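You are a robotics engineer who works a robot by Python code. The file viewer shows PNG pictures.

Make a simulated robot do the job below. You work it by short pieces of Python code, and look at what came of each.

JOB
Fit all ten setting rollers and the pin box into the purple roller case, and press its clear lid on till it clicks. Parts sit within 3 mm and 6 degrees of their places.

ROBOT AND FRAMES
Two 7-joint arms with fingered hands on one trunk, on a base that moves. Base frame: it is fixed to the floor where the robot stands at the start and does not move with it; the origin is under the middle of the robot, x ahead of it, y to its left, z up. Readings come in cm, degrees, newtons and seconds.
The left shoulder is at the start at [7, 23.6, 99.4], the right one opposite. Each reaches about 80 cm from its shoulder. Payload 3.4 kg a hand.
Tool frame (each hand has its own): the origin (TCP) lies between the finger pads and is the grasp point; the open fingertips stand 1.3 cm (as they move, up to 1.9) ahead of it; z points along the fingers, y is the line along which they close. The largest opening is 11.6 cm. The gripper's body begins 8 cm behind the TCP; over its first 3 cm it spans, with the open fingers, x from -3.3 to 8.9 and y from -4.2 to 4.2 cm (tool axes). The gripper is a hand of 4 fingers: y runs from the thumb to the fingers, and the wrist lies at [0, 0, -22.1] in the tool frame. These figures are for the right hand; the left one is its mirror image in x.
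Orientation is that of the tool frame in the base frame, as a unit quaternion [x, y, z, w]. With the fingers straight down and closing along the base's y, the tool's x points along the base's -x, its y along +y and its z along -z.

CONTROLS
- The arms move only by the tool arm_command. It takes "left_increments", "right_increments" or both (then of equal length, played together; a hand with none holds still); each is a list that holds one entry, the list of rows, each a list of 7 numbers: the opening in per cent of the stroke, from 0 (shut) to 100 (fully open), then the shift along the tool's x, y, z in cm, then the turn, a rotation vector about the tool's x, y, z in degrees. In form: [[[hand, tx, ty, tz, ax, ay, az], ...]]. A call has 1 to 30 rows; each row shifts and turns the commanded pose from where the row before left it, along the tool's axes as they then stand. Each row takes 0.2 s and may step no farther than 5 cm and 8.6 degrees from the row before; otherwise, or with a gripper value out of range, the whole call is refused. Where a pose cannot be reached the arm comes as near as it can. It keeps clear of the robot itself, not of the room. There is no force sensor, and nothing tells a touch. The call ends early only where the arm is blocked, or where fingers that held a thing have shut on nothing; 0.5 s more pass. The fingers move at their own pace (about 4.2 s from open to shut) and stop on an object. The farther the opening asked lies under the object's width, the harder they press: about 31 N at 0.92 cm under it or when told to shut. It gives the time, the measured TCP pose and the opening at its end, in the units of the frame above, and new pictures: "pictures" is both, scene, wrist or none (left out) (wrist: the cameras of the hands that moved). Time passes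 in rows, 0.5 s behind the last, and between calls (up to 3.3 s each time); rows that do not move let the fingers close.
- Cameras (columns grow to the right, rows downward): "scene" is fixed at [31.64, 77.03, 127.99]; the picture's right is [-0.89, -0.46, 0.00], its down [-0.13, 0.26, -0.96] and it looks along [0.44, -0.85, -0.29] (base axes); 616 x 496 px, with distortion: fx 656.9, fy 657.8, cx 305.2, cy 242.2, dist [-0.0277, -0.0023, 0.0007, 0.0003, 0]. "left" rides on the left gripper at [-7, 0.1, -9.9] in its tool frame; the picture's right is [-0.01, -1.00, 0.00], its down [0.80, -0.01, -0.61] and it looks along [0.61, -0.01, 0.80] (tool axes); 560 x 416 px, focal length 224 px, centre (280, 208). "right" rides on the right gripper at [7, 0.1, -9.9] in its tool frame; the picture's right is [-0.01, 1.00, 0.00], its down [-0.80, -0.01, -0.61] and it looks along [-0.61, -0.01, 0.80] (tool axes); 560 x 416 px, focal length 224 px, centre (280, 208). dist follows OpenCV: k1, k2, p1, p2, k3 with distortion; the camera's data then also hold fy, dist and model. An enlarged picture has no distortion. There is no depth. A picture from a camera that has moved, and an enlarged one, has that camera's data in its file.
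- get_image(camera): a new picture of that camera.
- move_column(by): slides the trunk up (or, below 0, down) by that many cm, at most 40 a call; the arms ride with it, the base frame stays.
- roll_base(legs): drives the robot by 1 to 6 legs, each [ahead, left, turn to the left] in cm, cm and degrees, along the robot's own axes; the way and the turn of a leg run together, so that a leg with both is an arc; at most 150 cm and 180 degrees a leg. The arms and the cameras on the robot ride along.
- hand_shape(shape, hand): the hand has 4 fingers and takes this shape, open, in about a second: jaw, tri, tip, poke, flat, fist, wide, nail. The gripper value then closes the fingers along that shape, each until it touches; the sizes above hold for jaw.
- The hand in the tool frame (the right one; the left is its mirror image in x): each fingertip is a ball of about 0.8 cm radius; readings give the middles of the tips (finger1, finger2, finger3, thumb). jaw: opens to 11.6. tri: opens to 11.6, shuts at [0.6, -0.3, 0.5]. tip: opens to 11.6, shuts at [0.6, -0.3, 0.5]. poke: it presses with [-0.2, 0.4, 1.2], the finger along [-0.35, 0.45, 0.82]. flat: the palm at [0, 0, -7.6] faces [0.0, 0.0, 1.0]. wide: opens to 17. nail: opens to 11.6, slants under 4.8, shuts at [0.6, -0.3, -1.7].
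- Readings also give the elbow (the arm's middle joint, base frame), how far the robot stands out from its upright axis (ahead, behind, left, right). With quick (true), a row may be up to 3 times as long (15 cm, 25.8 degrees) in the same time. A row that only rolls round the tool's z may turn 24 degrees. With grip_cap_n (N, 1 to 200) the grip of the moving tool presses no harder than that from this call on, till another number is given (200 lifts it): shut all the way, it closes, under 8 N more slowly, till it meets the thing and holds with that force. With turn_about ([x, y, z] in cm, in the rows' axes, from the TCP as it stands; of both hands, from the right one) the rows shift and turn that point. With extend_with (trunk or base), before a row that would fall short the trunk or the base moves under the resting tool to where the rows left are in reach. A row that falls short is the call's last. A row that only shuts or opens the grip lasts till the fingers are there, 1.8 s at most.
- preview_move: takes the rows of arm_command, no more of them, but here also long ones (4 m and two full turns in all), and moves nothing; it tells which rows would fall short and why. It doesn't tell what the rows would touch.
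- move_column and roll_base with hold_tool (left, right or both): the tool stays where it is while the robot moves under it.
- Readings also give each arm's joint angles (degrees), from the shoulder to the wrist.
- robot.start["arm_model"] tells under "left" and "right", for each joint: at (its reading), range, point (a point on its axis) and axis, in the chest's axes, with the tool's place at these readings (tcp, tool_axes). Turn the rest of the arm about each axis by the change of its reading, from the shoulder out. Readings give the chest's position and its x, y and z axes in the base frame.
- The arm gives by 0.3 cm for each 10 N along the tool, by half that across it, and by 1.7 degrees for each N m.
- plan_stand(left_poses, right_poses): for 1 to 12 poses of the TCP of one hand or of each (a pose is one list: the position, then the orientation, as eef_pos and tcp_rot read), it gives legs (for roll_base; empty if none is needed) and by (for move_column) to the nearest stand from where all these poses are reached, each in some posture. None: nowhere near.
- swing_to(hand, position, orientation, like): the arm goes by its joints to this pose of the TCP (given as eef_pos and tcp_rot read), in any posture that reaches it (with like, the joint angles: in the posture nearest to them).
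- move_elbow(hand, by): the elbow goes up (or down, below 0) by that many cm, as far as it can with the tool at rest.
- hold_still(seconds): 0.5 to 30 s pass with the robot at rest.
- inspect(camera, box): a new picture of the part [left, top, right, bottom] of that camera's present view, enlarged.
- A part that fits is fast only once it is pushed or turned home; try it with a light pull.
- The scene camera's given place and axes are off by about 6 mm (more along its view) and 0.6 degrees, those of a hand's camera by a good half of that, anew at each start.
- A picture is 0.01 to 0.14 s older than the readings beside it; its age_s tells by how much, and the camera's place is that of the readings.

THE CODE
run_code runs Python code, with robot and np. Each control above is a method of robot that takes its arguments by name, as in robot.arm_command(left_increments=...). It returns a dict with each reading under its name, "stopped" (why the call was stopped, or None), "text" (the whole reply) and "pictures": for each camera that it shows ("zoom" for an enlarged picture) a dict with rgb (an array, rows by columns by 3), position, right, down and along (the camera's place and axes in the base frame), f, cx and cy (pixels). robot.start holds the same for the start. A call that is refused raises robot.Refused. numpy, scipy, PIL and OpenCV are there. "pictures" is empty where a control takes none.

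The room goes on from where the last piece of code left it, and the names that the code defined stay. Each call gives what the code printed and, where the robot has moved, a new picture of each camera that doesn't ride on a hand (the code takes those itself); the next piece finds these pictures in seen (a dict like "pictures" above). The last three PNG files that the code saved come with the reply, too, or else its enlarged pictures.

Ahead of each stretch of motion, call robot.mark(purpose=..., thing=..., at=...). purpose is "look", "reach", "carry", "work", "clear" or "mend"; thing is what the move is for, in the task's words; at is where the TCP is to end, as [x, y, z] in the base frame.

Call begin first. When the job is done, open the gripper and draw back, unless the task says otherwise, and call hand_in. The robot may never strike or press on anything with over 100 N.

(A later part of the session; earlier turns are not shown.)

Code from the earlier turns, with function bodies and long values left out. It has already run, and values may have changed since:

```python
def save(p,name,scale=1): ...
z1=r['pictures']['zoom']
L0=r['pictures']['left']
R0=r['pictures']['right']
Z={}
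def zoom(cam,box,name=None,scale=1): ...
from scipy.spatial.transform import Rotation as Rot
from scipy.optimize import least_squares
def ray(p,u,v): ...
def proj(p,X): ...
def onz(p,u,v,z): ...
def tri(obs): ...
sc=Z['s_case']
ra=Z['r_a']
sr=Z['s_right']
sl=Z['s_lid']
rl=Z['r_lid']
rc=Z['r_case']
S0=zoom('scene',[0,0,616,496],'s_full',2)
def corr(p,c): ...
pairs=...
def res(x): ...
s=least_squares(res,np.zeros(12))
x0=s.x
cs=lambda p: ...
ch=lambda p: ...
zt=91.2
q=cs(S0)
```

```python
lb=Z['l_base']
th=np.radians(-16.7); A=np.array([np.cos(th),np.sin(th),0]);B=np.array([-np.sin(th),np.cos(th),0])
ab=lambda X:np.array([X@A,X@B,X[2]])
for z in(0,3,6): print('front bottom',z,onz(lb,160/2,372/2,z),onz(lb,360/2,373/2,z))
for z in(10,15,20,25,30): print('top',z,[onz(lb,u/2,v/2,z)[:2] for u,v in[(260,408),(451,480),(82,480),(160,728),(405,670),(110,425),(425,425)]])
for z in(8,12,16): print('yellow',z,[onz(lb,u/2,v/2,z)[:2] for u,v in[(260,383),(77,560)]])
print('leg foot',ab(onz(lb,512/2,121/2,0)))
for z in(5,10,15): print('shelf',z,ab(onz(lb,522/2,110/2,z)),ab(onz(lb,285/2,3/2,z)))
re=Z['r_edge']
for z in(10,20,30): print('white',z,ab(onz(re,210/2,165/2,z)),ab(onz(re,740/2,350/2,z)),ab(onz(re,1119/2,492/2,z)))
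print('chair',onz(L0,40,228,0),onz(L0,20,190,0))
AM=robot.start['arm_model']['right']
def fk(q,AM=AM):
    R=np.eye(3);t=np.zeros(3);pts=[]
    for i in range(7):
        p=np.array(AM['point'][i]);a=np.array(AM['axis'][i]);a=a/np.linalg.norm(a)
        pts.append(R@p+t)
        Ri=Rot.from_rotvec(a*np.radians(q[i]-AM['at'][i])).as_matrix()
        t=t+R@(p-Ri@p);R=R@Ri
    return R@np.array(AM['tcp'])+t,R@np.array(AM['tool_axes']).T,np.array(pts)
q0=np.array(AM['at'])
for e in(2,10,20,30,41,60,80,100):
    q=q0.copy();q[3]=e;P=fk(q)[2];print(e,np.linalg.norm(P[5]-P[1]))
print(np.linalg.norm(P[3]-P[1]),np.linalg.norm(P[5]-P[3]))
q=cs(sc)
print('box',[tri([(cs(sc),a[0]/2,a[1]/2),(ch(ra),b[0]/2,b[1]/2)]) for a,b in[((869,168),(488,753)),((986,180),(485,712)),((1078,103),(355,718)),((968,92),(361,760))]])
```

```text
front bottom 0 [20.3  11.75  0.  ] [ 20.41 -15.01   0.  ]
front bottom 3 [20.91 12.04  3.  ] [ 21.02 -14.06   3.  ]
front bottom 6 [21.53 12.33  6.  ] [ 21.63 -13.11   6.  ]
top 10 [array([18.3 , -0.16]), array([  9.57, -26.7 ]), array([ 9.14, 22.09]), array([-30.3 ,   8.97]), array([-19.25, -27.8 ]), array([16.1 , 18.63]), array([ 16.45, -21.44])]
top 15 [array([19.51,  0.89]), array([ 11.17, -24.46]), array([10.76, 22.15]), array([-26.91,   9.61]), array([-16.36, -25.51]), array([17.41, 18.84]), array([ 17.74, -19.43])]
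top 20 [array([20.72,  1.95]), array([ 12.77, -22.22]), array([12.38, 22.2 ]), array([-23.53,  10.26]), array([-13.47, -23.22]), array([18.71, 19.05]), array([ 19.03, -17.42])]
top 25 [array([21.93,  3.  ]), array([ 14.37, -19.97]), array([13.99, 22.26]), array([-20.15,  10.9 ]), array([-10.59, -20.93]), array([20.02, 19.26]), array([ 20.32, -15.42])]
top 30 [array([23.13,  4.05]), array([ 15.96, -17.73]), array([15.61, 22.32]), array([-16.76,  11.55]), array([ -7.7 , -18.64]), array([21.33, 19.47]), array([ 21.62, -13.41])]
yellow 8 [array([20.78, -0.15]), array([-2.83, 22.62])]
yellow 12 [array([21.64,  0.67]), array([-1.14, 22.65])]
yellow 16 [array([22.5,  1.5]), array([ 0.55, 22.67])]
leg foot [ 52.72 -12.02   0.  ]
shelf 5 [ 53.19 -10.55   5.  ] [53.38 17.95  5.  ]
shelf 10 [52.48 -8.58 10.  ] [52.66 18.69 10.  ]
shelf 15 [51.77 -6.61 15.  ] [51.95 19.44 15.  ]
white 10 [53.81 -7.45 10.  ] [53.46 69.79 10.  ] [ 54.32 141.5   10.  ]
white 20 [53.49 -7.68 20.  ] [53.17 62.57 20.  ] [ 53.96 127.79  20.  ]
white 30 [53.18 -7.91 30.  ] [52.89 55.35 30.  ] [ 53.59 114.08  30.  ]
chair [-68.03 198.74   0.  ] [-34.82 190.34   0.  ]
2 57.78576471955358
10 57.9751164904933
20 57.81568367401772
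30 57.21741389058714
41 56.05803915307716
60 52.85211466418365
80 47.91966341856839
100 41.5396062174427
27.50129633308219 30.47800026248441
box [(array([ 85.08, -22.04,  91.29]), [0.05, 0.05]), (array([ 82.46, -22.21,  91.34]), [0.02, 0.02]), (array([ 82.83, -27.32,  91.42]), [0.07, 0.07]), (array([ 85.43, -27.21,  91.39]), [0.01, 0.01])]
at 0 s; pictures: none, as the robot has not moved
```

```python
def Rtool(yaw): return Rot.from_euler('z',yaw,degrees=True).as_matrix()@np.diag([-1.,1,-1])
lo,hi=np.array(AM['range']).T
def swivel(P):
    s,e,w=P[1],P[3],P[5];u=(w-s)/np.linalg.norm(w-s);d=e-s-u*((e-s)@u)
    r=np.cross(u,[0,0,1]);r/=np.linalg.norm(r);up=np.cross(r,u)
    return np.degrees(np.arctan2(d@up,d@r))
def ik(pos,R,sw,qi):
    def f(q):
        p,Rr,P=fk(q);return np.r_[p-pos,np.degrees(Rot.from_matrix(Rr@R.T).as_rotvec())*.5,(swivel(P)-sw)*.1]
    s=least_squares(f,np.clip(qi,lo+.1,hi-.1),bounds=(lo,hi),max_nfev=40);return s.x,np.abs(s.fun).max()
items=dict(redA=(61.5,-23.15),redB=(73.6,-28.5),yelB=(80.35,-33.6),pinkB=(71.1,13.2),blueB=(94,15.2),lid=(78.3,18.4),case=(83.3,-9.9),box=(84,-24.7))
def test(a0,b0,phi,up,poses):
    c=A*a0+B*b0+[0,0,99.3+up];h=-16.7+phi;Rc=Rot.from_euler('z',h,degrees=True).as_matrix()
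    print('stand',c,h)
    for n,z,yaw in poses:
        pos=Rc.T@(np.array([*items[n],z])-c);R=Rc.T@Rtool(yaw);out=[];q=q0
        for sw in(60,30,0,-30,-60):
            q,e=ik(pos,R,sw,q0 if sw>20 else q)
            if e<.1: out.append((sw,q.round().astype(int).tolist()))
        print(n,z,yaw,out)
poses=[('box',91,92),('case',91,-16.5),('case',100,-16.5),('case',91,73.5),('case',101,73.5),('redA',91,73),('redA',101,73),('yelB',91,73),('pinkB',91,73),('blueB',91,73),('blueB',101,73),('lid',91,-14)]
test(20,31,35,22,poses)
```

```text
stand [ 28.06  23.95 121.3 ] 18.3
box 91 92 [(0, [17, 82, -22, 67, -95, 82, -4]), (-30, [10, 65, 9, 67, -121, 97, -9]), (-60, [19, 49, 26, 67, -149, 108, -20])]
case 91 -16.5 [(0, [32, 82, -41, 92, -97, 82, 132]), (-30, [9, 60, 2, 92, -120, 102, 126])]
case 100 -16.5 [(0, [101, 86, -100, 94, -89, 91, 133]), (-30, [19, 67, 0, 94, -112, 111, 129])]
case 91 73.5 [(0, [32, 82, -40, 92, -97, 82, 42]), (-30, [9, 60, 2, 92, -120, 102, 36])]
case 101 73.5 [(0, [113, 86, -111, 94, -88, 92, 43]), (-30, [21, 68, -1, 94, -111, 112, 39])]
redA 91 73 [(60, [20, 134, -77, 119, -60, 34, 10]), (30, [60, 132, -94, 119, -85, 58, 21]), (0, [98, 137, -108, 119, -101, 82, 19]), (-30, [130, 147, -115, 119, -119, 105, 11])]
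redA 101 73 [(30, [53, 142, -75, 122, -70, 67, 15]), (0, [88, 137, -86, 122, -87, 92, 20])]
yelB 91 73 []
pinkB 91 73 [(30, [125, 53, -146, 125, -87, 57, 96]), (0, [75, 67, -90, 125, -103, 82, 94]), (-30, [25, 53, -33, 125, -120, 106, 85])]
blueB 91 73 [(30, [97, 30, -124, 54, -66, 69, 53]), (0, [81, 34, -89, 54, -94, 82, 55]), (-30, [65, 30, -54, 54, -121, 94, 52]), (-60, [55, 19, -23, 54, -149, 104, 42])]
blueB 101 73 [(30, [109, 31, -126, 57, -62, 79, 53]), (0, [92, 36, -90, 57, -89, 92, 57]), (-30, [75, 31, -55, 57, -116, 105, 54]), (-60, [64, 20, -24, 57, -146, 115, 44])]
lid 91 -14 [(-30, [45, 43, -48, 104, -119, 103, 168])]
at 0 s; pictures: none, as the robot has not moved
```

```python
qn=np.array([20,50,0,80,-120,95,50.])
def test(a0,bs,phi,up,poses):
    b0=bs-6.9*np.sin(np.radians(phi))+23.6*np.cos(np.radians(phi))
    c=A*a0+B*b0+[0,0,99.3+up];h=-16.7+phi;Rc=Rot.from_euler('z',h,degrees=True).as_matrix()
    print('stand',c,h)
    for n,z,yaw in poses:
        pos=Rc.T@(np.array([*items[n],z])-c);R=Rc.T@Rtool(yaw);out=[];q=qn
        for sw in(-50,-35,-20,-5):
            q,e=ik(pos,R,sw,q)
            if e<.1: out.append((sw,q.round().astype(int).tolist()))
        print(n,z,yaw,*out)
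test(22.3,15.5,22,28,poses)
test(24.5,15.5,12,25,poses)
```

```text
stand [ 31.36  26.92 127.3 ] 5.300000000000001
box 91 92 (-50, [35, 45, -4, 53, -142, 94, -19]) (-35, [37, 52, -19, 53, -128, 90, -15]) (-20, [43, 58, -37, 53, -114, 84, -12]) (-5, [53, 63, -60, 53, -101, 78, -10])
case 91 -16.5 (-50, [24, 38, -8, 82, -141, 103, 113]) (-35, [27, 48, -21, 82, -128, 96, 119]) (-20, [36, 57, -39, 82, -116, 88, 124]) (-5, [52, 63, -64, 82, -105, 80, 128])
case 100 -16.5 (-50, [31, 42, -8, 88, -135, 115, 116]) (-35, [35, 53, -21, 88, -122, 107, 123]) (-20, [45, 62, -40, 88, -109, 98, 127]) (-5, [67, 69, -70, 88, -98, 88, 130])
case 91 73.5 (-50, [24, 38, -8, 82, -141, 103, 23]) (-35, [27, 48, -21, 82, -128, 96, 29]) (-20, [36, 57, -39, 82, -116, 88, 34]) (-5, [52, 63, -64, 82, -105, 80, 38])
case 101 73.5 (-35, [36, 53, -21, 88, -121, 108, 33]) (-20, [47, 63, -40, 88, -109, 99, 38]) (-5, [69, 69, -71, 88, -97, 89, 40])
redA 91 73 (-50, [-24, 29, 45, 112, -141, 109, -3]) (-35, [-34, 38, 43, 112, -130, 101, 6]) (-20, [-47, 48, 44, 112, -120, 91, 13]) (-5, [-62, 57, 48, 112, -111, 80, 18])
redA 101 73 (-35, [-36, 46, 56, 118, -118, 113, 12]) (-20, [-54, 53, 62, 118, -108, 102, 17])
yelB 91 73 (-50, [41, 51, -4, 35, -142, 88, -16]) (-35, [43, 56, -19, 35, -127, 85, -13]) (-20, [47, 60, -37, 35, -113, 82, -10]) (-5, [54, 63, -57, 35, -99, 78, -9])
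pinkB 91 73 (-50, [17, 32, -34, 117, -141, 110, 67]) (-35, [28, 42, -48, 117, -130, 101, 76]) (-20, [44, 49, -66, 117, -121, 91, 83]) (-5, [65, 52, -89, 117, -112, 80, 89])
blueB 91 73 (-50, [61, 6, -42, 36, -142, 89, 40]) (-35, [65, 9, -56, 36, -127, 86, 43]) (-20, [69, 12, -71, 36, -113, 82, 45]) (-5, [74, 13, -87, 36, -99, 78, 46])
blueB 101 73 (-50, [66, 10, -40, 48, -139, 103, 44]) (-35, [71, 14, -54, 48, -124, 99, 47]) (-20, [77, 17, -70, 48, -110, 94, 50]) (-5, [83, 19, -85, 48, -96, 88, 51])
lid 91 -14 (-50, [34, 22, -43, 96, -141, 106, 153]) (-35, [44, 29, -56, 96, -129, 99, 160]) (-20, [56, 34, -73, 96, -117, 90, 166]) (-5, [70, 36, -90, 96, -107, 80, 170])
stand [ 34.14  28.54 124.3 ] -4.699999999999999
box 91 92 (-50, [48, 39, -18, 49, -141, 96, -20]) (-35, [52, 45, -34, 49, -127, 92, -16]) (-20, [59, 50, -53, 49, -113, 87, -13]) (-5, [68, 53, -73, 49, -99, 81, -11])
case 91 -16.5 (-50, [36, 34, -20, 80, -140, 106, 113]) (-35, [42, 43, -35, 80, -126, 99, 119]) (-20, [52, 50, -53, 80, -114, 91, 124]) (-5, [67, 54, -76, 80, -102, 82, 126])
case 100 -16.5 (-35, [51, 46, -35, 84, -120, 109, 122]) (-20, [63, 53, -55, 84, -107, 100, 126]) (-5, [80, 57, -80, 84, -96, 91, 128])
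case 91 73.5 (-50, [36, 34, -20, 80, -140, 106, 23]) (-35, [42, 43, -35, 80, -126, 99, 29]) (-20, [52, 50, -53, 80, -114, 91, 34]) (-5, [67, 54, -76, 80, -102, 82, 36])
case 101 73.5 (-35, [52, 46, -36, 84, -119, 110, 33]) (-20, [64, 54, -55, 84, -107, 101, 36]) (-5, [81, 58, -80, 84, -95, 92, 38])
redA 91 73 (-50, [-14, 36, 34, 111, -138, 113, 0]) (-35, [-24, 47, 32, 111, -126, 104, 8]) (-20, [-35, 58, 34, 111, -116, 94, 14]) (-5, [-53, 68, 42, 111, -107, 83, 18])
redA 101 73 (-20, [-41, 65, 52, 116, -104, 105, 18])
yelB 91 73 (-50, [58, 44, -20, 29, -141, 89, -17]) (-35, [61, 47, -36, 29, -126, 87, -14]) (-20, [65, 50, -54, 29, -112, 84, -13]) (-5, [70, 52, -72, 29, -98, 80, -12])
pinkB 91 73 (-50, [27, 28, -43, 117, -138, 114, 67]) (-35, [39, 36, -56, 117, -127, 105, 76]) (-20, [54, 42, -73, 117, -117, 94, 82]) (-5, [72, 44, -92, 117, -108, 83, 87])
blueB 91 73 (-50, [67, -4, -45, 30, -141, 90, 37]) (-35, [70, -2, -59, 30, -126, 87, 40]) (-20, [74, 0, -74, 30, -112, 84, 42]) (-5, [78, 0, -88, 30, -98, 80, 43])
blueB 101 73 (-50, [72, -1, -43, 41, -139, 103, 41]) (-35, [77, 2, -57, 41, -124, 100, 44]) (-20, [82, 4, -71, 41, -109, 95, 46]) (-5, [87, 6, -85, 41, -95, 91, 47])
lid 91 -14 (-50, [40, 15, -49, 95, -139, 110, 152]) (-35, [50, 22, -62, 95, -126, 102, 160]) (-20, [62, 26, -76, 95, -115, 93, 165]) (-5, [75, 27, -92, 95, -104, 83, 168])
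at 0 s; pictures: none, as the robot has not moved
```

```python
def brief(r):
    print('t',r['time'],'stopped',r['stopped'],'pos',r['right_eef_pos'],'rot',r['right_tcp_rot'],'w',r['right_width'])
    print('   q',r['right_joint angles'],'tips',np.array(r['right_fingertips']).tolist(),'chest',r['chest position'])
ST=robot.start
VIEWS=[dict(name=n,cam='scene' if n[0]=='s' else 'right',p=Z[n],st=robot.start,ep=0) for n in('s_case','s_lid','s_right','r_a','r_lid','r_case')]
robot.mark(purpose='reach',thing='pin box',at=[84,-24.7,100])
r=robot.move_column(by=26,hold_tool='right');brief(r);print(r['text'])
if not r['stopped']:
    r=robot.roll_base(legs=[[33.0,28.0,0]]);brief(r);print(r['text'])
ST=r
r=robot.get_image(camera='right'); R1=r['pictures']['right']; save(R1,'R1.png',2); print(r.keys())
```

```text
t 4.3 stopped None pos [52.25, -24.01, 110.52] rot [0.0, 1.0, -0.001, -0.001] w 11.6
   q [128.0, 38.7, -131.6, 87.7, -59.9, 77.5, 124.8] tips [[1.92, 6.65, 0.54], [-1.81, 6.63, 0.48], [-1.92, -6.66, 0.49], [1.86, -6.49, 0.6]] chest [0.2, 0.07, 125.33]
time: 4.3
left_eef_pos: [38.18, 23.27, 137.8]
left_tcp_rot: [0.0, 1.0, -0.001, -0.001]
left_width: 11.58
left_shape: jaw
left_fingertips: [[-1.93, 6.65, 0.49], [1.96, 6.64, 0.46], [1.95, -6.62, 0.51], [-1.88, -6.63, 0.54]]
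left_joint angles: [156.4, 41.5, -116.2, 85.1, 136.1, -115.2, 132.7]
left_elbow: [16.85, 39.83, 145.14]
right_eef_pos: [52.25, -24.01, 110.52]
right_tcp_rot: [0.0, 1.0, -0.001, -0.001]
right_width: 11.6
right_shape: jaw
right_fingertips: [[1.92, 6.65, 0.54], [-1.81, 6.63, 0.48], [-1.92, -6.66, 0.49], [1.86, -6.49, 0.6]]
right_joint angles: [128.0, 38.7, -131.6, 87.7, -59.9, 77.5, 124.8]
right_elbow: [26.04, -39.03, 137.99]
trunk travel left (down, up): [-76.1, 17.9]
robot x, y, heading: [-0.09, -0.29, 0.1]
stands out: [57.3, 26.3, 47.3, 46.8]
chest position: [0.2, 0.07, 125.33]
chest axes: [[1.0, 0.0, -0.0025], [0.0, 1.0, 0.0001], [0.0025, -0.0001, 1.0]]
t 7.1 stopped None pos [84.28, 3.86, 110.58] rot [0.004, 1.0, -0.001, 0.001] w 11.6
   q [128.3, 38.9, -131.6, 88.0, -60.0, 77.6, 124.9] tips [[1.92, 6.65, 0.54], [-1.81, 6.63, 0.48], [-1.92, -6.66, 0.49], [1.86, -6.49, 0.6]] chest [32.53, 28.26, 125.37]
time: 7.1
left_eef_pos: [70.62, 51.13, 137.89]
left_tcp_rot: [0.003, 1.0, 0.0, 0.001]
left_width: 11.58
left_shape: jaw
left_fingertips: [[-1.93, 6.65, 0.49], [1.96, 6.64, 0.46], [1.95, -6.62, 0.51], [-1.88, -6.63, 0.54]]
left_joint angles: [156.4, 41.5, -116.1, 85.0, 136.1, -115.3, 132.7]
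left_elbow: [49.72, 67.91, 145.27]
right_eef_pos: [84.28, 3.86, 110.58]
right_tcp_rot: [0.004, 1.0, -0.001, 0.001]
right_width: 11.6
right_shape: jaw
right_fingertips: [[1.92, 6.65, 0.54], [-1.81, 6.63, 0.48], [-1.92, -6.66, 0.49], [1.86, -6.49, 0.6]]
right_joint angles: [128.3, 38.9, -131.6, 88.0, -60.0, 77.6, 124.9]
right_elbow: [58.08, -10.79, 137.74]
trunk travel left (down, up): [-76.1, 17.9]
robot x, y, heading: [32.26, 28.48, -0.7]
stands out: [57.0, 26.3, 47.2, 47.0]
chest position: [32.53, 28.26, 125.37]
chest axes: [[1.0, -0.0079, -0.0011], [0.0079, 1.0, 0.0007], [0.0011, -0.0007, 1.0]]
dict_keys(['stopped', 'text', 'taken', 'pictures'])
at 7 s; pictures: scene, R1.png
```

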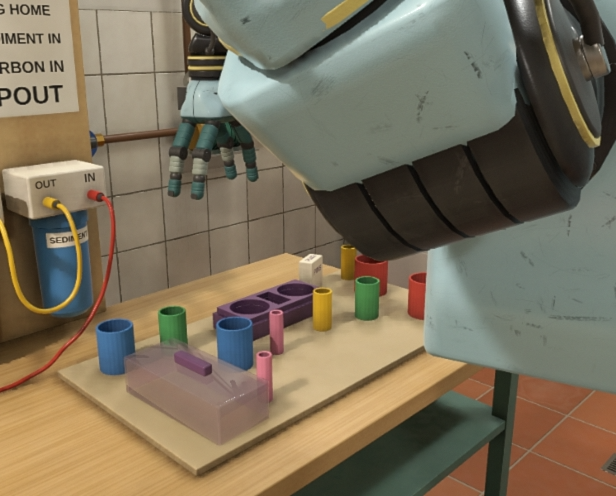

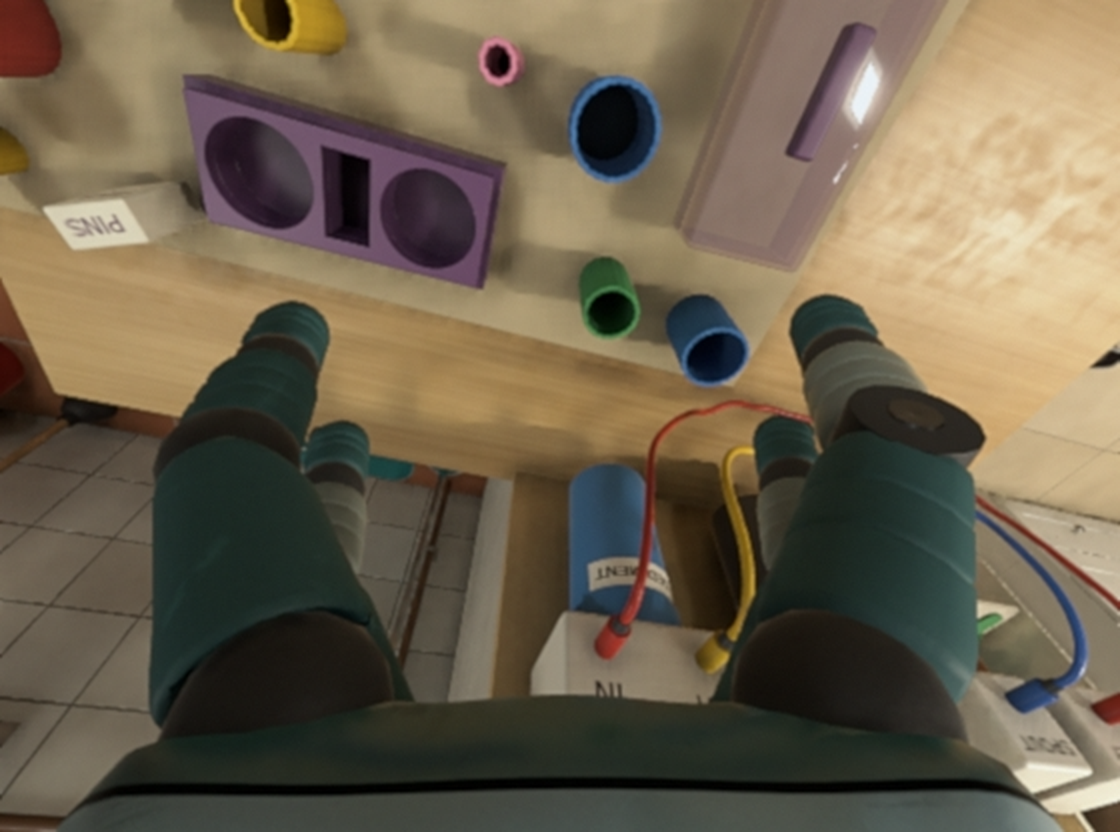

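```python
EP=1
def addview(cam,box,name,sv=False):
    p=zoom(cam,[int(round(b)) for b in box]);Z[name]=p
    if sv: save(p,name+'.png',2)
    v=dict(name=name,cam=cam,p=p,st=ST,ep=EP);VIEWS.append(v);return v
addview('right',[85,25,260,155],'r1_case',1)
addview('right',[225,10,385,200],'r1_rol')
addview('right',[325,0,500,145],'r1_lid',1)
addview('right',[5,65,115,145],'r1_box',1)
q=cs(S0);h=ch(R1)
print('IN',tri([(q,187/2,397/2),(h,605/2,650/2)]),tri([(q,203/2,400/2),(h,622/2,622/2)]))
# red tube: closest approach between the two traced curves
c1=np.array([(203,400),(222,410),(232,440),(228,500),(210,570),(180,635),(130,695),(60,755),(0,782)])/2
c2=np.array([(622,622),(638,590),(648,530),(651,460),(665,427),(700,412),(735,402),(770,408),(810,420)])/2
dens=lambda c:np.stack([np.interp(np.linspace(0,len(c)-1,200),np.arange(len(c)),c[:,i]) for i in(0,1)],1)
for u in c1:
    best=min((tri([(q,*u),(h,*w)]) for w in dens(c2)),key=lambda t:t[1][0]);print(ab(best[0]),best[1])
```

```text
IN (array([105.35,   6.16, 107.22]), [0.11, 0.11]) (array([102.63,   7.09, 107.2 ]), [0.15, 0.15])
[ 96.26  36.28 107.2 ] [0.15, 0.15]
[ 94.01  36.12 106.89] [0.0, 0.0]
[ 92.43  36.41 104.95] [0.01, 0.01]
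[ 92.08  37.34 100.64] [0.01, 0.01]
[84.97 42.99 98.46] [0.0, 0.0]
[88.01 44.11 93.22] [0.0, 0.0]
[97.9  43.79 85.34] [0.0, 0.0]
[104.44  47.11  79.14] [0.0, 0.0]
[92.62 55.65 84.73] [0.01, 0.01]
at 7 s; pictures: r1_case.png, r1_lid.png, r1_box.png
```

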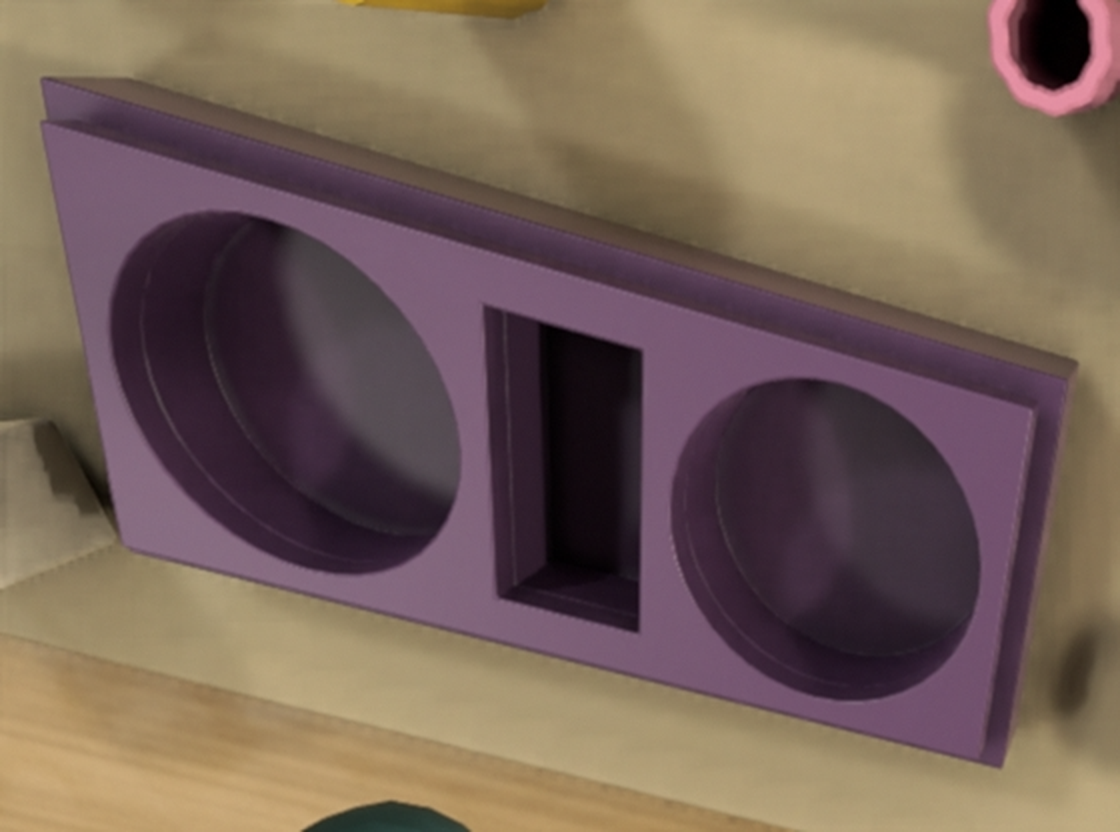

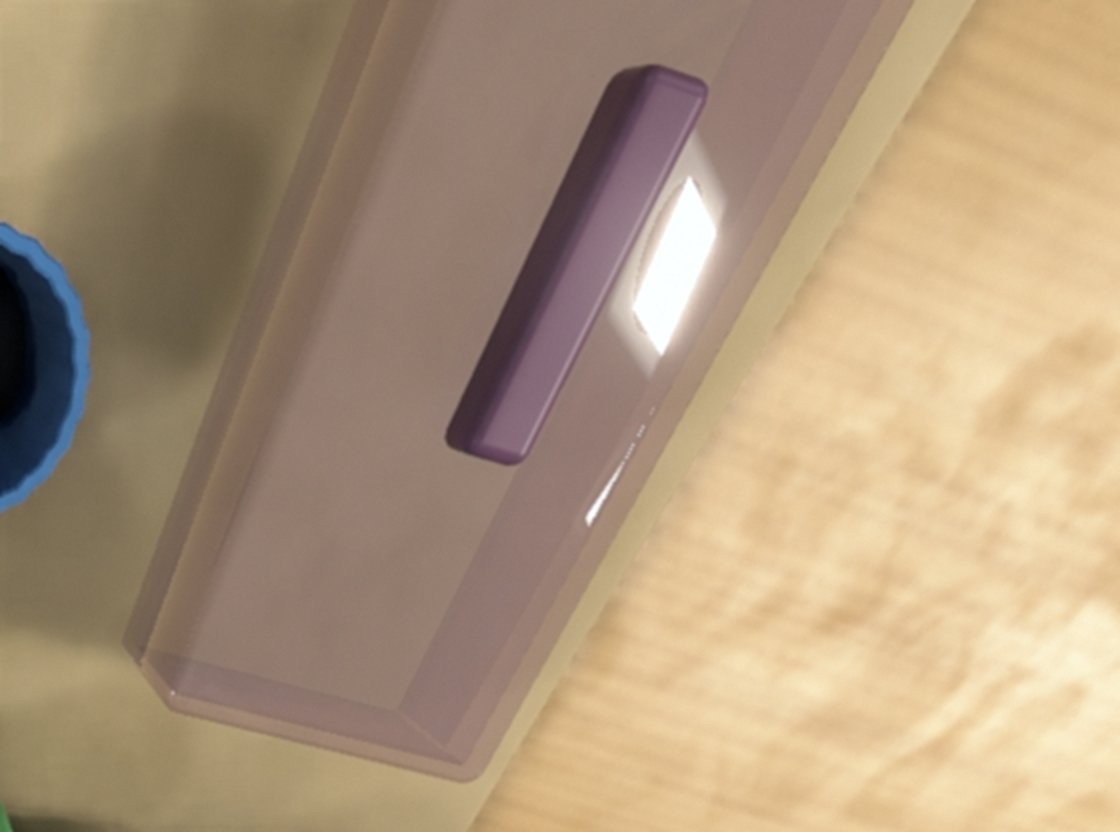

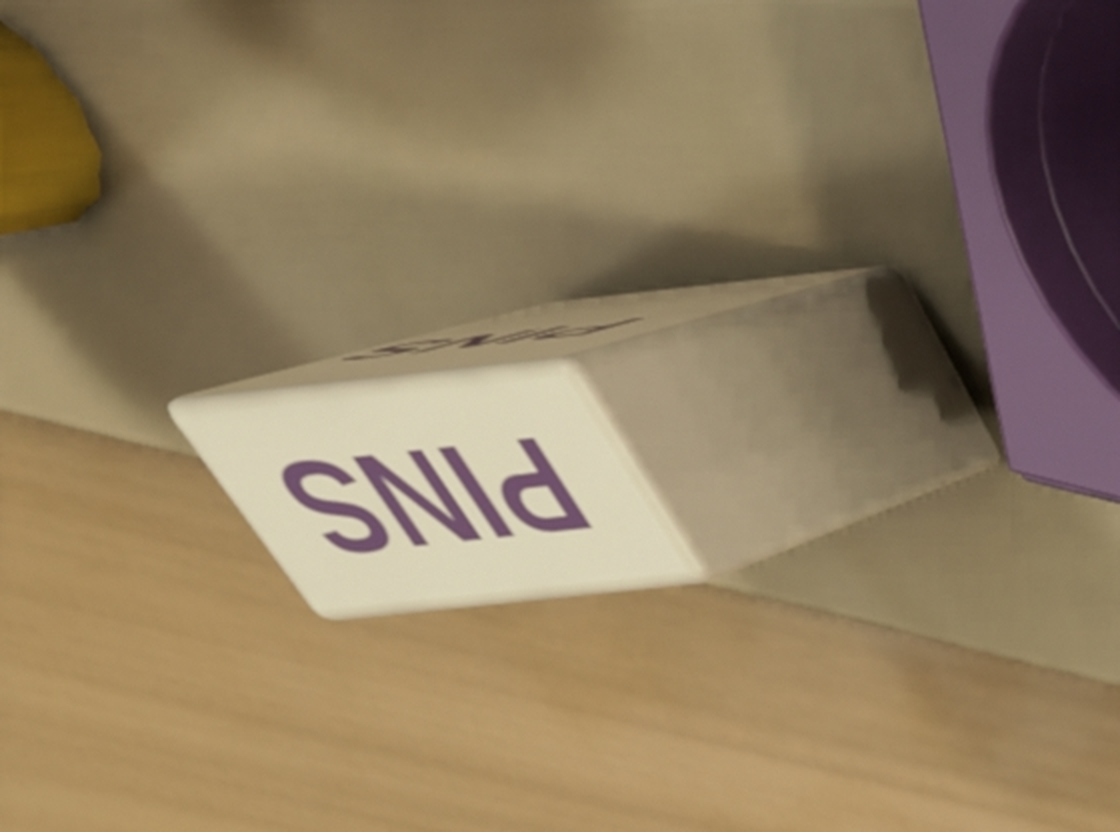

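```python
src=r'''
import numpy as np, cv2
from scipy.spatial.transform import Rotation as Rot
from scipy.ndimage import map_coordinates, gaussian_filter
from PIL import Image
P={};PR={};INST={}
def setp(k,v,sig):
    P[k]=np.array(v,float);PR[k]=(np.array(v,float),np.broadcast_to(np.array(sig,float),P[k].shape).copy())
def rv(v): return cv2.Rodrigues(np.radians(np.array(v,float)))[0]
def Rz(a): return rv([0,0,a])
FL=np.diag([-1.,1,-1])
TOOL={}
def toolpose(ep):
    t,R=TOOL[ep];e=P['ep%d'%ep];return t+e[:3],rv(e[3:])@R
def camof(v):
    p=v['p'];C=np.stack([p['right'],p['down'],p['along']],1);o=np.array(p['position'],float)
    if v['cam']=='scene':
        c=P['scene'];o=o+c[:3];C=rv(c[3:])@C
    else:
        t0,R0=TOOL[v['ep']];c=P['hand'];t,R=toolpose(v['ep'])
        o=t+R@(R0.T@(o-t0)+c[:3]);C=R@rv(c[3:])@R0.T@C
    return dict(position=o,right=C[:,0],down=C[:,1],along=C[:,2],f=p['f'],cx=p['cx'],cy=p['cy'])
def prj(c,X):
    X=X-c['position'];z=np.maximum(X@c['along'],1e-3)
    return np.stack([c['cx']+c['f']*(X@c['right'])/z,c['cy']+c['f']*(X@c['down'])/z],-1)
def pose(n,ep=None):
    I=INST[n];x=P[n]
    if I['mode']=='mat': return np.array([x[0],x[1],P['zm'][0]]),Rz(x[2])
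    if I['mode']=='free': return x[:3].copy(),rv([x[3],x[4],0])@Rz(x[5])
    t,R=toolpose(ep);R=R@FL     # hand frame with z up
    return t+R@x[:3],R@rv([x[3],x[4],0])@Rz(x[5])
COLS=['pink','yellow','green','blue','red']
def keys(v,n):
    I=INST[n];k=[n]
    k+={'case':['cdim'],'box':['bdim'],'lid':['ldim']}.get(I['kind'],['R'+I['kind'],'H'])
    if I['mode']=='mat':k.append('zm')
    k.append('scene' if v['cam']=='scene' else 'hand')
    if v['cam']!='scene' or I['mode']=='hand':k.append('ep%d'%v['ep'])
    return k
def circ(c,r,z,n):
    a=(np.arange(n)+.5)*2*np.pi/n;N=np.stack([np.cos(a),np.sin(a),0*a],1)
    return np.array([c[0],c[1],z])+r*N,np.stack([-N[:,1],N[:,0],0*a],1),N
def seg(a,b,n,m=.08):
    a=np.array(a,float);b=np.array(b,float);s=np.linspace(m,1-m,n)[:,None]
    return a+(b-a)*s,np.tile((b-a)/np.linalg.norm(b-a),(n,1))
def boxedges(h,z0,z1,o,rr,n,crease=False,bottom=True):
    out=[];c=np.array([0,0,(z0+z1)/2]);h=np.array([h[0],h[1],(z1-z0)/2]);E=np.eye(3)
    for k in range(3):
        i,j=(k+1)%3,(k+2)%3
        for si in(-1,1):
            for sj in(-1,1):
                m=c+si*(h[i]-rr)*E[i]+sj*(h[j]-rr)*E[j]
                fi=si*(o[i]-c[i])>h[i];fj=sj*(o[j]-c[j])>h[j]
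                d=si*E[i]+sj*E[j];nn=np.cross(E[k],o-m);nn/=np.linalg.norm(nn)
                if nn@d<0:nn=-nn
                m=m+rr*(nn if fi!=fj else d*.707)
                X,T=seg(m-h[k]*E[k],m+h[k]*E[k],n[k],.12)
                ok=(fi!=fj) or (crease and fi and fj and d[2]>0)
                if d[2]<0 and not bottom: ok=False
                out.append((X,T,np.tile(-nn,(len(X),1)),np.full(len(X),ok),np.full(len(X),0)))
    return out
def curves(kind,o):
    # (points, tangent, direction into the material, usable, type 0 any edge / 1 brighter inside)
    out=[]
    if kind in COLS:
        ro,ri=P['R'+kind];H=P['H'][0];n=48
        X,T,N=circ((0,0),ro,H,n);fr=((o-X)*N).sum(1)>0;out.append((X,T,-N,np.full(n,True),fr*1))
        X,T,N=circ((0,0),ri,H,n);out.append((X,T,N,np.full(n,True),np.full(n,1)))
        X,T,N=circ((0,0),ro,0,n);D=o-X;fr=(D*N).sum(1)/np.linalg.norm(D,axis=1)>.06;out.append((X,T,-N,fr,np.full(n,0)))
        d=np.hypot(o[0],o[1]);a=np.arctan2(o[1],o[0]);b=np.arccos(min(ro/d,1))
        for s in(-1,1):
            N=np.array([np.cos(a+s*b),np.sin(a+s*b),0]);X,T=seg(N*ro,N*ro+[0,0,H],20,.04)
            out.append((X,T,np.tile(-N,(20,1)),np.full(20,d>ro*1.5+1),np.full(20,0)))
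    elif kind=='case':
        hl,hw,zt,wo,wr,sl,sw,HL,HW,zs,zf=P['cdim']
        out+=boxedges((hl,hw),zs,zt,o,0,(30,14,2),True,False)
        out+=boxedges((HL,HW),0,zs,o,0,(24,12,4),True,True)
        for s in(-1,1):
            X,T,N=circ((s*wo,0),wr,zt,48);out.append((X,T,N,np.full(48,True),np.full(48,1)))
            X,T=seg((s*sl,-sw,zt),(s*sl,sw,zt),12);out.append((X,T,np.tile([s,0,0],(12,1)),np.full(12,True),np.full(12,1)))
            X,T=seg((-sl,s*sw,zt),(sl,s*sw,zt),8,.12);out.append((X,T,np.tile([0,s,0],(8,1)),np.full(8,True),np.full(8,1)))
    elif kind=='box':
        a,b,h=P['bdim'];out+=boxedges((a,b),0,h,o,.15,(14,8,14))
    elif kind=='lid':
        a,b,h,ha,hb,hh=P['ldim'];out+=boxedges((a,b),0,h,o,.2,(24,12,8));out+=boxedges((ha,hb),h,h+hh,o,.25,(14,4,3))
    return [np.concatenate(z) for z in zip(*out)]
def inside(kind,X,own):
    x,y,z=X[...,0],X[...,1],X[...,2];m=-.04 if own else .06
    bx=lambda a,b,z0,z1:(abs(x)<a+m)&(abs(y)<b+m)&(z>z0-m)&(z<z1+m)
    if kind in COLS:
        ro,ri=P['R'+kind];r=np.hypot(x,y);return (r<ro+m)&(r>ri-m)&(z>-m)&(z<P['H'][0]+m)
    if kind=='case':
        hl,hw,zt,wo,wr,sl,sw,HL,HW,zs,zf=P['cdim']
        return (bx(hl,hw,0,zt)|bx(HL,HW,0,zs))&~((np.hypot(abs(x)-wo,y)<wr-m)|((abs(x)<sl-m)&(abs(y)<sw-m)))
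    if own: return np.zeros(x.shape,bool)
    if kind=='box': a,b,h=P['bdim'];return bx(a,b,0,h)
    a,b,h,ha,hb,hh=P['ldim'];return bx(a,b,0,h)|bx(ha,hb,0,h+hh)
HUE=dict(pink=(335,370,.25),yellow=(30,55,.65),green=(85,150,.35),blue=(190,225,.35),red=(350,375,.55),case=(265,365,.12),box=(20,65,0),lid=(270,400,.1))
FING=[None]
def measure(v,win):
    """win: search half width in cm at the object"""
    if 'lab' not in v:
        im=v['p']['rgb'].astype(np.float32)/255;im=cv2.GaussianBlur(im,(0,0),.8)
        v['lab']=cv2.cvtColor(im,cv2.COLOR_RGB2Lab);v['hsv']=cv2.cvtColor(im,cv2.COLOR_RGB2HSV)
    c=camof(v);Hh,W=v['lab'].shape[:2];v['m']={};ps={n:pose(n,v['ep']) for n in v['inst']}
    for n in v['inst']:
        if n in v.get('skip',()):continue
        kind=INST[n]['kind'];t,R=ps[n];X,T,N,ok,ty=curves(kind,R.T@(c['position']-t));X=X@R.T+t;T=T@R.T;N=N@R.T
        u=prj(c,X);dep=(X-c['position'])@c['along']
        ok=ok&(dep>3)&(u[:,0]>6)&(u[:,0]<W-7)&(u[:,1]>6)&(u[:,1]<Hh-7)
        idx=np.where(ok)[0]
        if len(idx)<4:continue
        D=c['position']-X[idx];L=np.linalg.norm(D,axis=1);D/=L[:,None]
        s=np.arange(.15,22,.15);Q=X[idx,None]+D[:,None]*np.minimum(s[None,:],L[:,None])[...,None];oc=np.zeros(len(idx),bool)
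        for n2,(t2,R2) in ps.items():
            w=t2+R2[:,2]*3-X[idx];near=np.linalg.norm(np.cross(w,D),axis=1)<(11.5 if INST[n2]['kind'] in('case','lid') else 5)
            if near.any(): oc[near]|=inside(INST[n2]['kind'],(Q[near]-t2)@R2,n2==n).any(1)
        if FING[0]: oc|=FING[0](v,Q)
        idx=idx[~oc]
        if len(idx)<4:continue
        u=u[idx];tg=prj(c,X[idx]+.01*T[idx])-u;tg/=np.linalg.norm(tg,axis=1)[:,None]+1e-12;nr=np.stack([-tg[:,1],tg[:,0]],1)
        nr*=np.where(((prj(c,X[idx]+.01*N[idx])-u)*nr).sum(1)<0,-1,1)[:,None]
        w_=win[n] if isinstance(win,dict) and n in win else (win['*'] if isinstance(win,dict) else win)
        wp=max(2.5,w_*c['f']/np.median(dep[idx]));s=np.arange(-wp-1,wp+1.01,.5)
        prof=0
        for k in(-2,-1,0,1,2):
            q=u[:,None]+nr[:,None]*s[None,:,None]+tg[:,None]*k-OFF
            prof=prof+np.stack([map_coordinates(v['lab'][...,j],[q[...,1],q[...,0]],order=1,mode='nearest') for j in range(3)],-1)/5
        g=np.gradient(prof,.5,axis=1);G=np.where(ty[idx,None]==1,np.maximum(g[...,0],0),np.linalg.norm(g,axis=2))
        q=(u[:,None]+nr[:,None]*(s[None,:,None]+2.5)-OFF).round().astype(int);hs=v['hsv'][np.clip(q[...,1],0,Hh-1),np.clip(q[...,0],0,W-1)]
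        h0,h1,s0=HUE[kind];good=(((hs[...,0]-h0)%360)<h1-h0)&(hs[...,1]>s0)
        pk=np.zeros_like(good);pk[:,1:-1]=(G[:,1:-1]>=G[:,:-2])&(G[:,1:-1]>G[:,2:])
        Sx=G*good*pk*np.exp(-.5*(s/wp*1.2)**2);j=Sx.argmax(1);ar=np.arange(len(idx));k=(Sx[ar,j]>1.0);j=np.clip(j,1,len(s)-2)
        a,b,d=G[ar,j-1],G[ar,j],G[ar,j+1];off=s[j]+.5*np.clip(.5*(a-d)/(a-2*b+d-1e-9),-1,1)
        if k.sum()<4:continue
        sig=np.hypot(.6,.02*c['f']/dep[idx])*(2 if kind in('lid',) else 1)
        v['m'][n]=(idx[k],(u+nr*off[:,None])[k],nr[k],sig[k])
OFF=0.5
def resid(v,n):
    idx,um,nr,sig=v['m'][n];c=camof(v);t,R=pose(n,v['ep'])
    X=curves(INST[n]['kind'],R.T@(c['position']-t))[0][idx]@R.T+t
    return ((prj(c,X)-um)*nr).sum(1)/sig
def block(v,n,free):
    idx,um,nr,sig=v['m'][n];kind=INST[n]['kind'];c=camof(v);t,R=pose(n,v['ep']);o=R.T@(c['position']-t)
    X0=curves(kind,o)[0][idx]
    def f(shape):
        c=camof(v);t,R=pose(n,v['ep']);X=curves(kind,o)[0][idx] if shape else X0
        return ((prj(c,X@R.T+t)-um)*nr).sum(1)/sig
    r=f(False);ks=[k for k in keys(v,n) if k in free];J=[]
    for k in ks:
        for i in range(len(P[k])):
            P[k][i]+=1e-4;J.append((f(k[0] in 'RH' or k.endswith('dim'))-r)/1e-4);P[k][i]-=1e-4
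    return r,ks,np.array(J).T
EXTRA=[]
def solve(views,free=None,it=3):
    used={k for v in views for n in v['m'] for k in keys(v,n)}
    free=[k for k in (free or P) if k in used];off={};N=0
    for k in free:off[k]=np.arange(N,N+len(P[k]));N+=len(P[k])
    for _ in range(it):
        Hs=np.zeros((N,N));g=np.zeros(N)
        for k in free:
            m,s=PR[k];Hs[off[k],off[k]]+=1/s**2;g[off[k]]+=(P[k]-m)/s**2
        for v in views:
            for n in v['m']:
                if not any(k in off for k in keys(v,n)):continue
                r,ks,J=block(v,n,off);w=.15/(1+(r/1.5)**2);ii=np.concatenate([off[k] for k in ks])
                Hs[np.ix_(ii,ii)]+=J.T@(J*w[:,None]);g[ii]+=J.T@(w*r)
        for ks,f in EXTRA:
            ks=[k for k in ks if k in off]
            if not ks:continue
            r=f();J=[]
            for k in ks:
                for i in range(len(P[k])):
                    P[k][i]+=1e-4;J.append((f()-r)/1e-4);P[k][i]-=1e-4
            J=np.array(J).T;ii=np.concatenate([off[k] for k in ks]);Hs[np.ix_(ii,ii)]+=J.T@J;g[ii]+=J.T@r
        Cv=np.linalg.inv(Hs);d=-Cv@g
        for k in free:P[k]+=d[off[k]]
    return {k:np.sqrt(np.diag(Cv))[off[k]] for k in free}
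def overlay(v,name=None,sc=2):
    im=cv2.resize(np.ascontiguousarray(v['p']['rgb']).astype(np.uint8),None,fx=sc,fy=sc,interpolation=cv2.INTER_CUBIC);c=camof(v)
    for n,(idx,um,nr,sig) in v['m'].items():
        t,R=pose(n,v['ep']);u=prj(c,curves(INST[n]['kind'],R.T@(c['position']-t))[0][idx]@R.T+t);r=resid(v,n)
        for a,b,e in zip(u,um,r):
            a=tuple(int(z) for z in (a-OFF+.5)*sc);b=tuple(int(z) for z in (b-OFF+.5)*sc)
            cv2.line(im,a,b,(255,0,0),1);cv2.circle(im,a,2,(0,255,255) if abs(e)<2.5 else (255,255,255),-1)
    if name:Image.fromarray(im).save(name)
    return im
'''
open('mf.py','w').write(src);exec(src)
def mount(p,st):
    R=Rot.from_quat(st['right_tcp_rot']).as_matrix();return R.T@(p['position']-np.array(st['right_eef_pos'])),R.T@np.stack([p['right'],p['down'],p['along']],1)
np.set_printoptions(precision=3)
print(mount(R0,robot.start));print(mount(R1,ST))
def newep(ep,st):
    TOOL[ep]=(np.array(st['right_eef_pos'],float),Rot.from_quat(st['right_tcp_rot']).as_matrix());setp('ep%d'%ep,np.zeros(6),[.05]*3+[.12]*3)
newep(0,robot.start);newep(1,ST)
setp('scene',np.zeros(6),[.6]*6);P['scene'][:]=x0[:6];setp('hand',np.zeros(6),[.3]*6)
setp('zm',[85.35],2);setp('H',[6.3],.3)
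for k,r_ in zip(COLS,(1.02,1.51,2.02,2.55,3.05)):setp('R'+k,[r_,r_-.27],.2)
setp('cdim',[8.9,3.7,3.57,5.2,3.2,1.45,2.7,9.3,4.1,2.6,.3],.3);setp('bdim',[2.55,1.3,6.0],.3);setp('ldim',[9.3,4.1,4.6,3,.6,1.2],.4)
def addinst(n,kind,mode,x,sig):INST[n]=dict(kind=kind,mode=mode);setp(n,x,sig)
h=ch(R1)
for n,u,v in[('pinkA',499,61),('blueA',615,128),('greenB',610,312),('blueB',714,360)]:print(n,onz(h,u/2,v/2,91.62))
for n,p,u,v in[('pinkA',sc,671,608),('blueA',sl,878,186),('blueB',sl,177,198),('greenB',sl,513,110)]:print(n,onz(cs(p),u/2,v/2,91.62))
h=ch(Z['r1_case']);print([onz(h,u/2,v/2,88.93) for u,v in[(42,122),(1034,410),(984,754),(119,544)]])
h=ch(Z['r1_lid']);print('lid',tri([(cs(sl),228/2,383/2),(h,477/2,784/2)]),tri([(cs(sl),515/2,266/2),(h,168/2,705/2)]),tri([(cs(sl),524/2,358/2),(h,521/2,468/2)]),tri([(cs(sl),704/2,437/2),(h,712/2,85/2)]),tri([(cs(sl),749/2,414/2),(h,648/2,62/2)]))
print([onz(cs(sl),u/2,v/2,85.35) for u,v in[(246,583),(790,895),(1079,730)]])
```

```text
(array([ 7.08,  0.1 , -9.9 ]), array([[-0.01 , -0.795, -0.606],
       [ 1.   , -0.008, -0.005],
       [-0.001, -0.606,  0.796]]))
(array([ 7.02 , -0.016, -9.974]), array([[-0.01 , -0.796, -0.605],
       [ 1.   , -0.009, -0.005],
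       [-0.001, -0.606,  0.796]]))
pinkA [76.595  0.842 91.62 ]
blueA [79.564  6.869 91.62 ]
greenB [90.27   7.126 91.62 ]
blueB [94.209 15.014 91.62 ]
pinkA [76.464  0.918 91.62 ]
blueA [79.522  7.208 91.62 ]
blueB [93.905 15.314 91.62 ]
greenB [90.278  7.376 91.62 ]
[array([ 77.422, -17.548,  88.93 ]), array([82.317, -0.399, 88.93 ]), array([89.266, -2.291, 88.93 ]), array([ 84.462, -19.684,  88.93 ])]
lid (array([88.313, 19.905, 90.117]), [0.03, 0.03]) (array([86.381, 12.253, 90.172]), [0.04, 0.04]) (array([81.435, 18.143, 91.48 ]), [0.04, 0.04]) (array([75.693, 19.517, 91.561]), [0.04, 0.04]) (array([75.397, 18.306, 91.6  ]), [0.02, 0.02])
[array([88.067, 20.129, 85.35 ]), array([70.33 , 24.546, 85.35 ]), array([68.39 , 16.902, 85.35 ])]
at 7 s; pictures: none, as the robot has not moved
```

```python
MT=np.array([7.02,0.07,-9.92]);MR=Rot.from_matrix([mount(R0,robot.start)[1],mount(R1,ST)[1]]).mean().as_matrix()
READ={}
def newep(ep,st,p):
    C=Rot.from_matrix(np.stack([p['right'],p['down'],p['along']],1)).as_matrix();R=C@MR.T;t=p['position']-R@MT
    TOOL[ep]=(t,R);d=np.r_[np.array(st['right_eef_pos'])-t,np.degrees((Rot.from_quat(st['right_tcp_rot'])*Rot.from_matrix(R).inv()).as_rotvec())]
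    READ[ep]=d;setp('ep%d'%ep,d/2,[.04]*3+[.08]*3)
newep(0,robot.start,R0);newep(1,ST,R1);print(READ)
init=dict(redA=(61.5,-23.15),redB=(73.6,-28.52),greenA=(69.96,-17.68),yellowB=(80.35,-33.56),yellowA=(74.45,-10.07),pinkB=(71.14,13.1),pinkA=(76.55,.85),blueA=(79.55,6.95),greenB=(90.27,7.2),blueB=(94.1,15.1))
for n,xy in init.items():addinst(n,n[:-1],'mat',[*xy,0],[2,2,.01])
addinst('case','case','mat',[83.35,-9.95,74.2],[2,2,5]);addinst('box','box','mat',[83.95,-24.7,94],[2,2,5]);addinst('lid','lid','mat',[78.3,18.4,-14],[2,2,5])
setp('ldim',[9.2,4.0,4.8,3,.6,1.4],.4)
ACTIVE=list(init)+['case','box','lid']
for v in VIEWS:v['inst']=list(ACTIVE)
import time;t0=time.time()
for win in(.35,.2,.12,.08):
    for v in VIEWS:measure(v,win)
    sd=solve(VIEWS)
    print(win,time.time()-t0,[(v['name'],round(float(np.median(abs(np.concatenate([resid(v,n) for n in v['m']])))),2)) for v in VIEWS])
for k in sd:print(k,P[k],sd[k])
V={v['name']:v for v in VIEWS}
overlay(V['s_case'],'o1.png');overlay(V['r1_rol'],'o2.png');overlay(V['s_lid'],'o3.png');
```

```text
{0: array([ 0.058, -0.031,  0.018, -0.   ,  0.014, -0.01 ]), 1: array([ 0.003,  0.087, -0.053,  0.   , -0.014,  0.01 ])}
0.35 1.1475725173950195 [('s_case', 0.35), ('s_lid', 0.38), ('s_right', 0.4), ('r_a', 0.38), ('r_lid', 0.29), ('r_case', 0.3), ('r1_case', 0.44), ('r1_rol', 0.44), ('r1_lid', 0.44), ('r1_box', 0.31)]
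0.2 2.1444222927093506 [('s_case', 0.35), ('s_lid', 0.36), ('s_right', 0.39), ('r_a', 0.34), ('r_lid', 0.4), ('r_case', 0.34), ('r1_case', 0.42), ('r1_rol', 0.33), ('r1_lid', 0.47), ('r1_box', 0.32)]
0.12 3.1128971576690674 [('s_case', 0.34), ('s_lid', 0.34), ('s_right', 0.39), ('r_a', 0.34), ('r_lid', 0.39), ('r_case', 0.33), ('r1_case', 0.36), ('r1_rol', 0.32), ('r1_lid', 0.33), ('r1_box', 0.32)]
0.08 4.070972442626953 [('s_case', 0.35), ('s_lid', 0.33), ('s_right', 0.39), ('r_a', 0.34), ('r_lid', 0.36), ('r_case', 0.34), ('r1_case', 0.39), ('r1_rol', 0.32), ('r1_lid', 0.31), ('r1_box', 0.29)]
ep0 [ 0.026 -0.02   0.001 -0.007  0.007 -0.033] [0.039 0.039 0.033 0.061 0.068 0.06 ]
ep1 [ 0.002  0.048 -0.019  0.023 -0.002  0.035] [0.039 0.039 0.033 0.062 0.069 0.06 ]
scene [ 0.485 -0.183  0.14  -0.163 -0.295  0.162] [0.277 0.272 0.272 0.022 0.028 0.091]
hand [ 0.129  0.011  0.036 -0.233  0.102 -0.026] [0.243 0.242 0.266 0.064 0.077 0.097]
zm [85.364] [0.273]
H [6.224] [0.013]
Rpink [0.977 0.647] [0.005 0.006]
Ryellow [1.485 1.148] [0.005 0.009]
Rgreen [1.981 1.654] [0.006 0.008]
Rblue [2.486 2.164] [0.007 0.008]
Rred [2.989 2.662] [0.007 0.01 ]
cdim [8.916 3.707 3.533 5.213 3.157 1.454 2.75  9.396 4.203 2.501 0.3  ] [0.016 0.01  0.011 0.01  0.007 0.01  0.015 0.018 0.011 0.017 0.3  ]
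bdim [2.604 1.293 5.957] [0.015 0.01  0.024]
ldim [9.088 4.092 4.937 3.181 0.653 1.427] [0.03  0.024 0.032 0.044 0.029 0.054]
redA [ 61.617 -23.057   0.   ] [0.246 0.245 0.01 ]
redB [ 73.722 -28.477   0.   ] [0.249 0.247 0.01 ]
greenA [ 70.012 -17.557   0.   ] [0.246 0.245 0.01 ]
yellowB [ 80.408 -33.531   0.   ] [0.252 0.25  0.01 ]
yellowA [74.47  -9.932  0.   ] [0.245 0.244 0.01 ]
pinkB [71.131 13.367  0.   ] [0.245 0.244 0.01 ]
pinkA [76.532  0.956  0.   ] [0.245 0.243 0.01 ]
blueA [79.698  7.088 -0.   ] [0.246 0.244 0.01 ]
greenB [90.33   7.378  0.   ] [0.249 0.246 0.01 ]
blueB [93.992 15.274 -0.   ] [0.251 0.248 0.01 ]
case [83.32  -9.801 74.06 ] [0.247 0.245 0.102]
box [ 84.018 -24.619  94.351] [0.25  0.248 0.3  ]
lid [ 78.127  18.462 -14.237] [0.248 0.246 0.278]
at 7 s; pictures: o1.png, o2.png, o3.png
```

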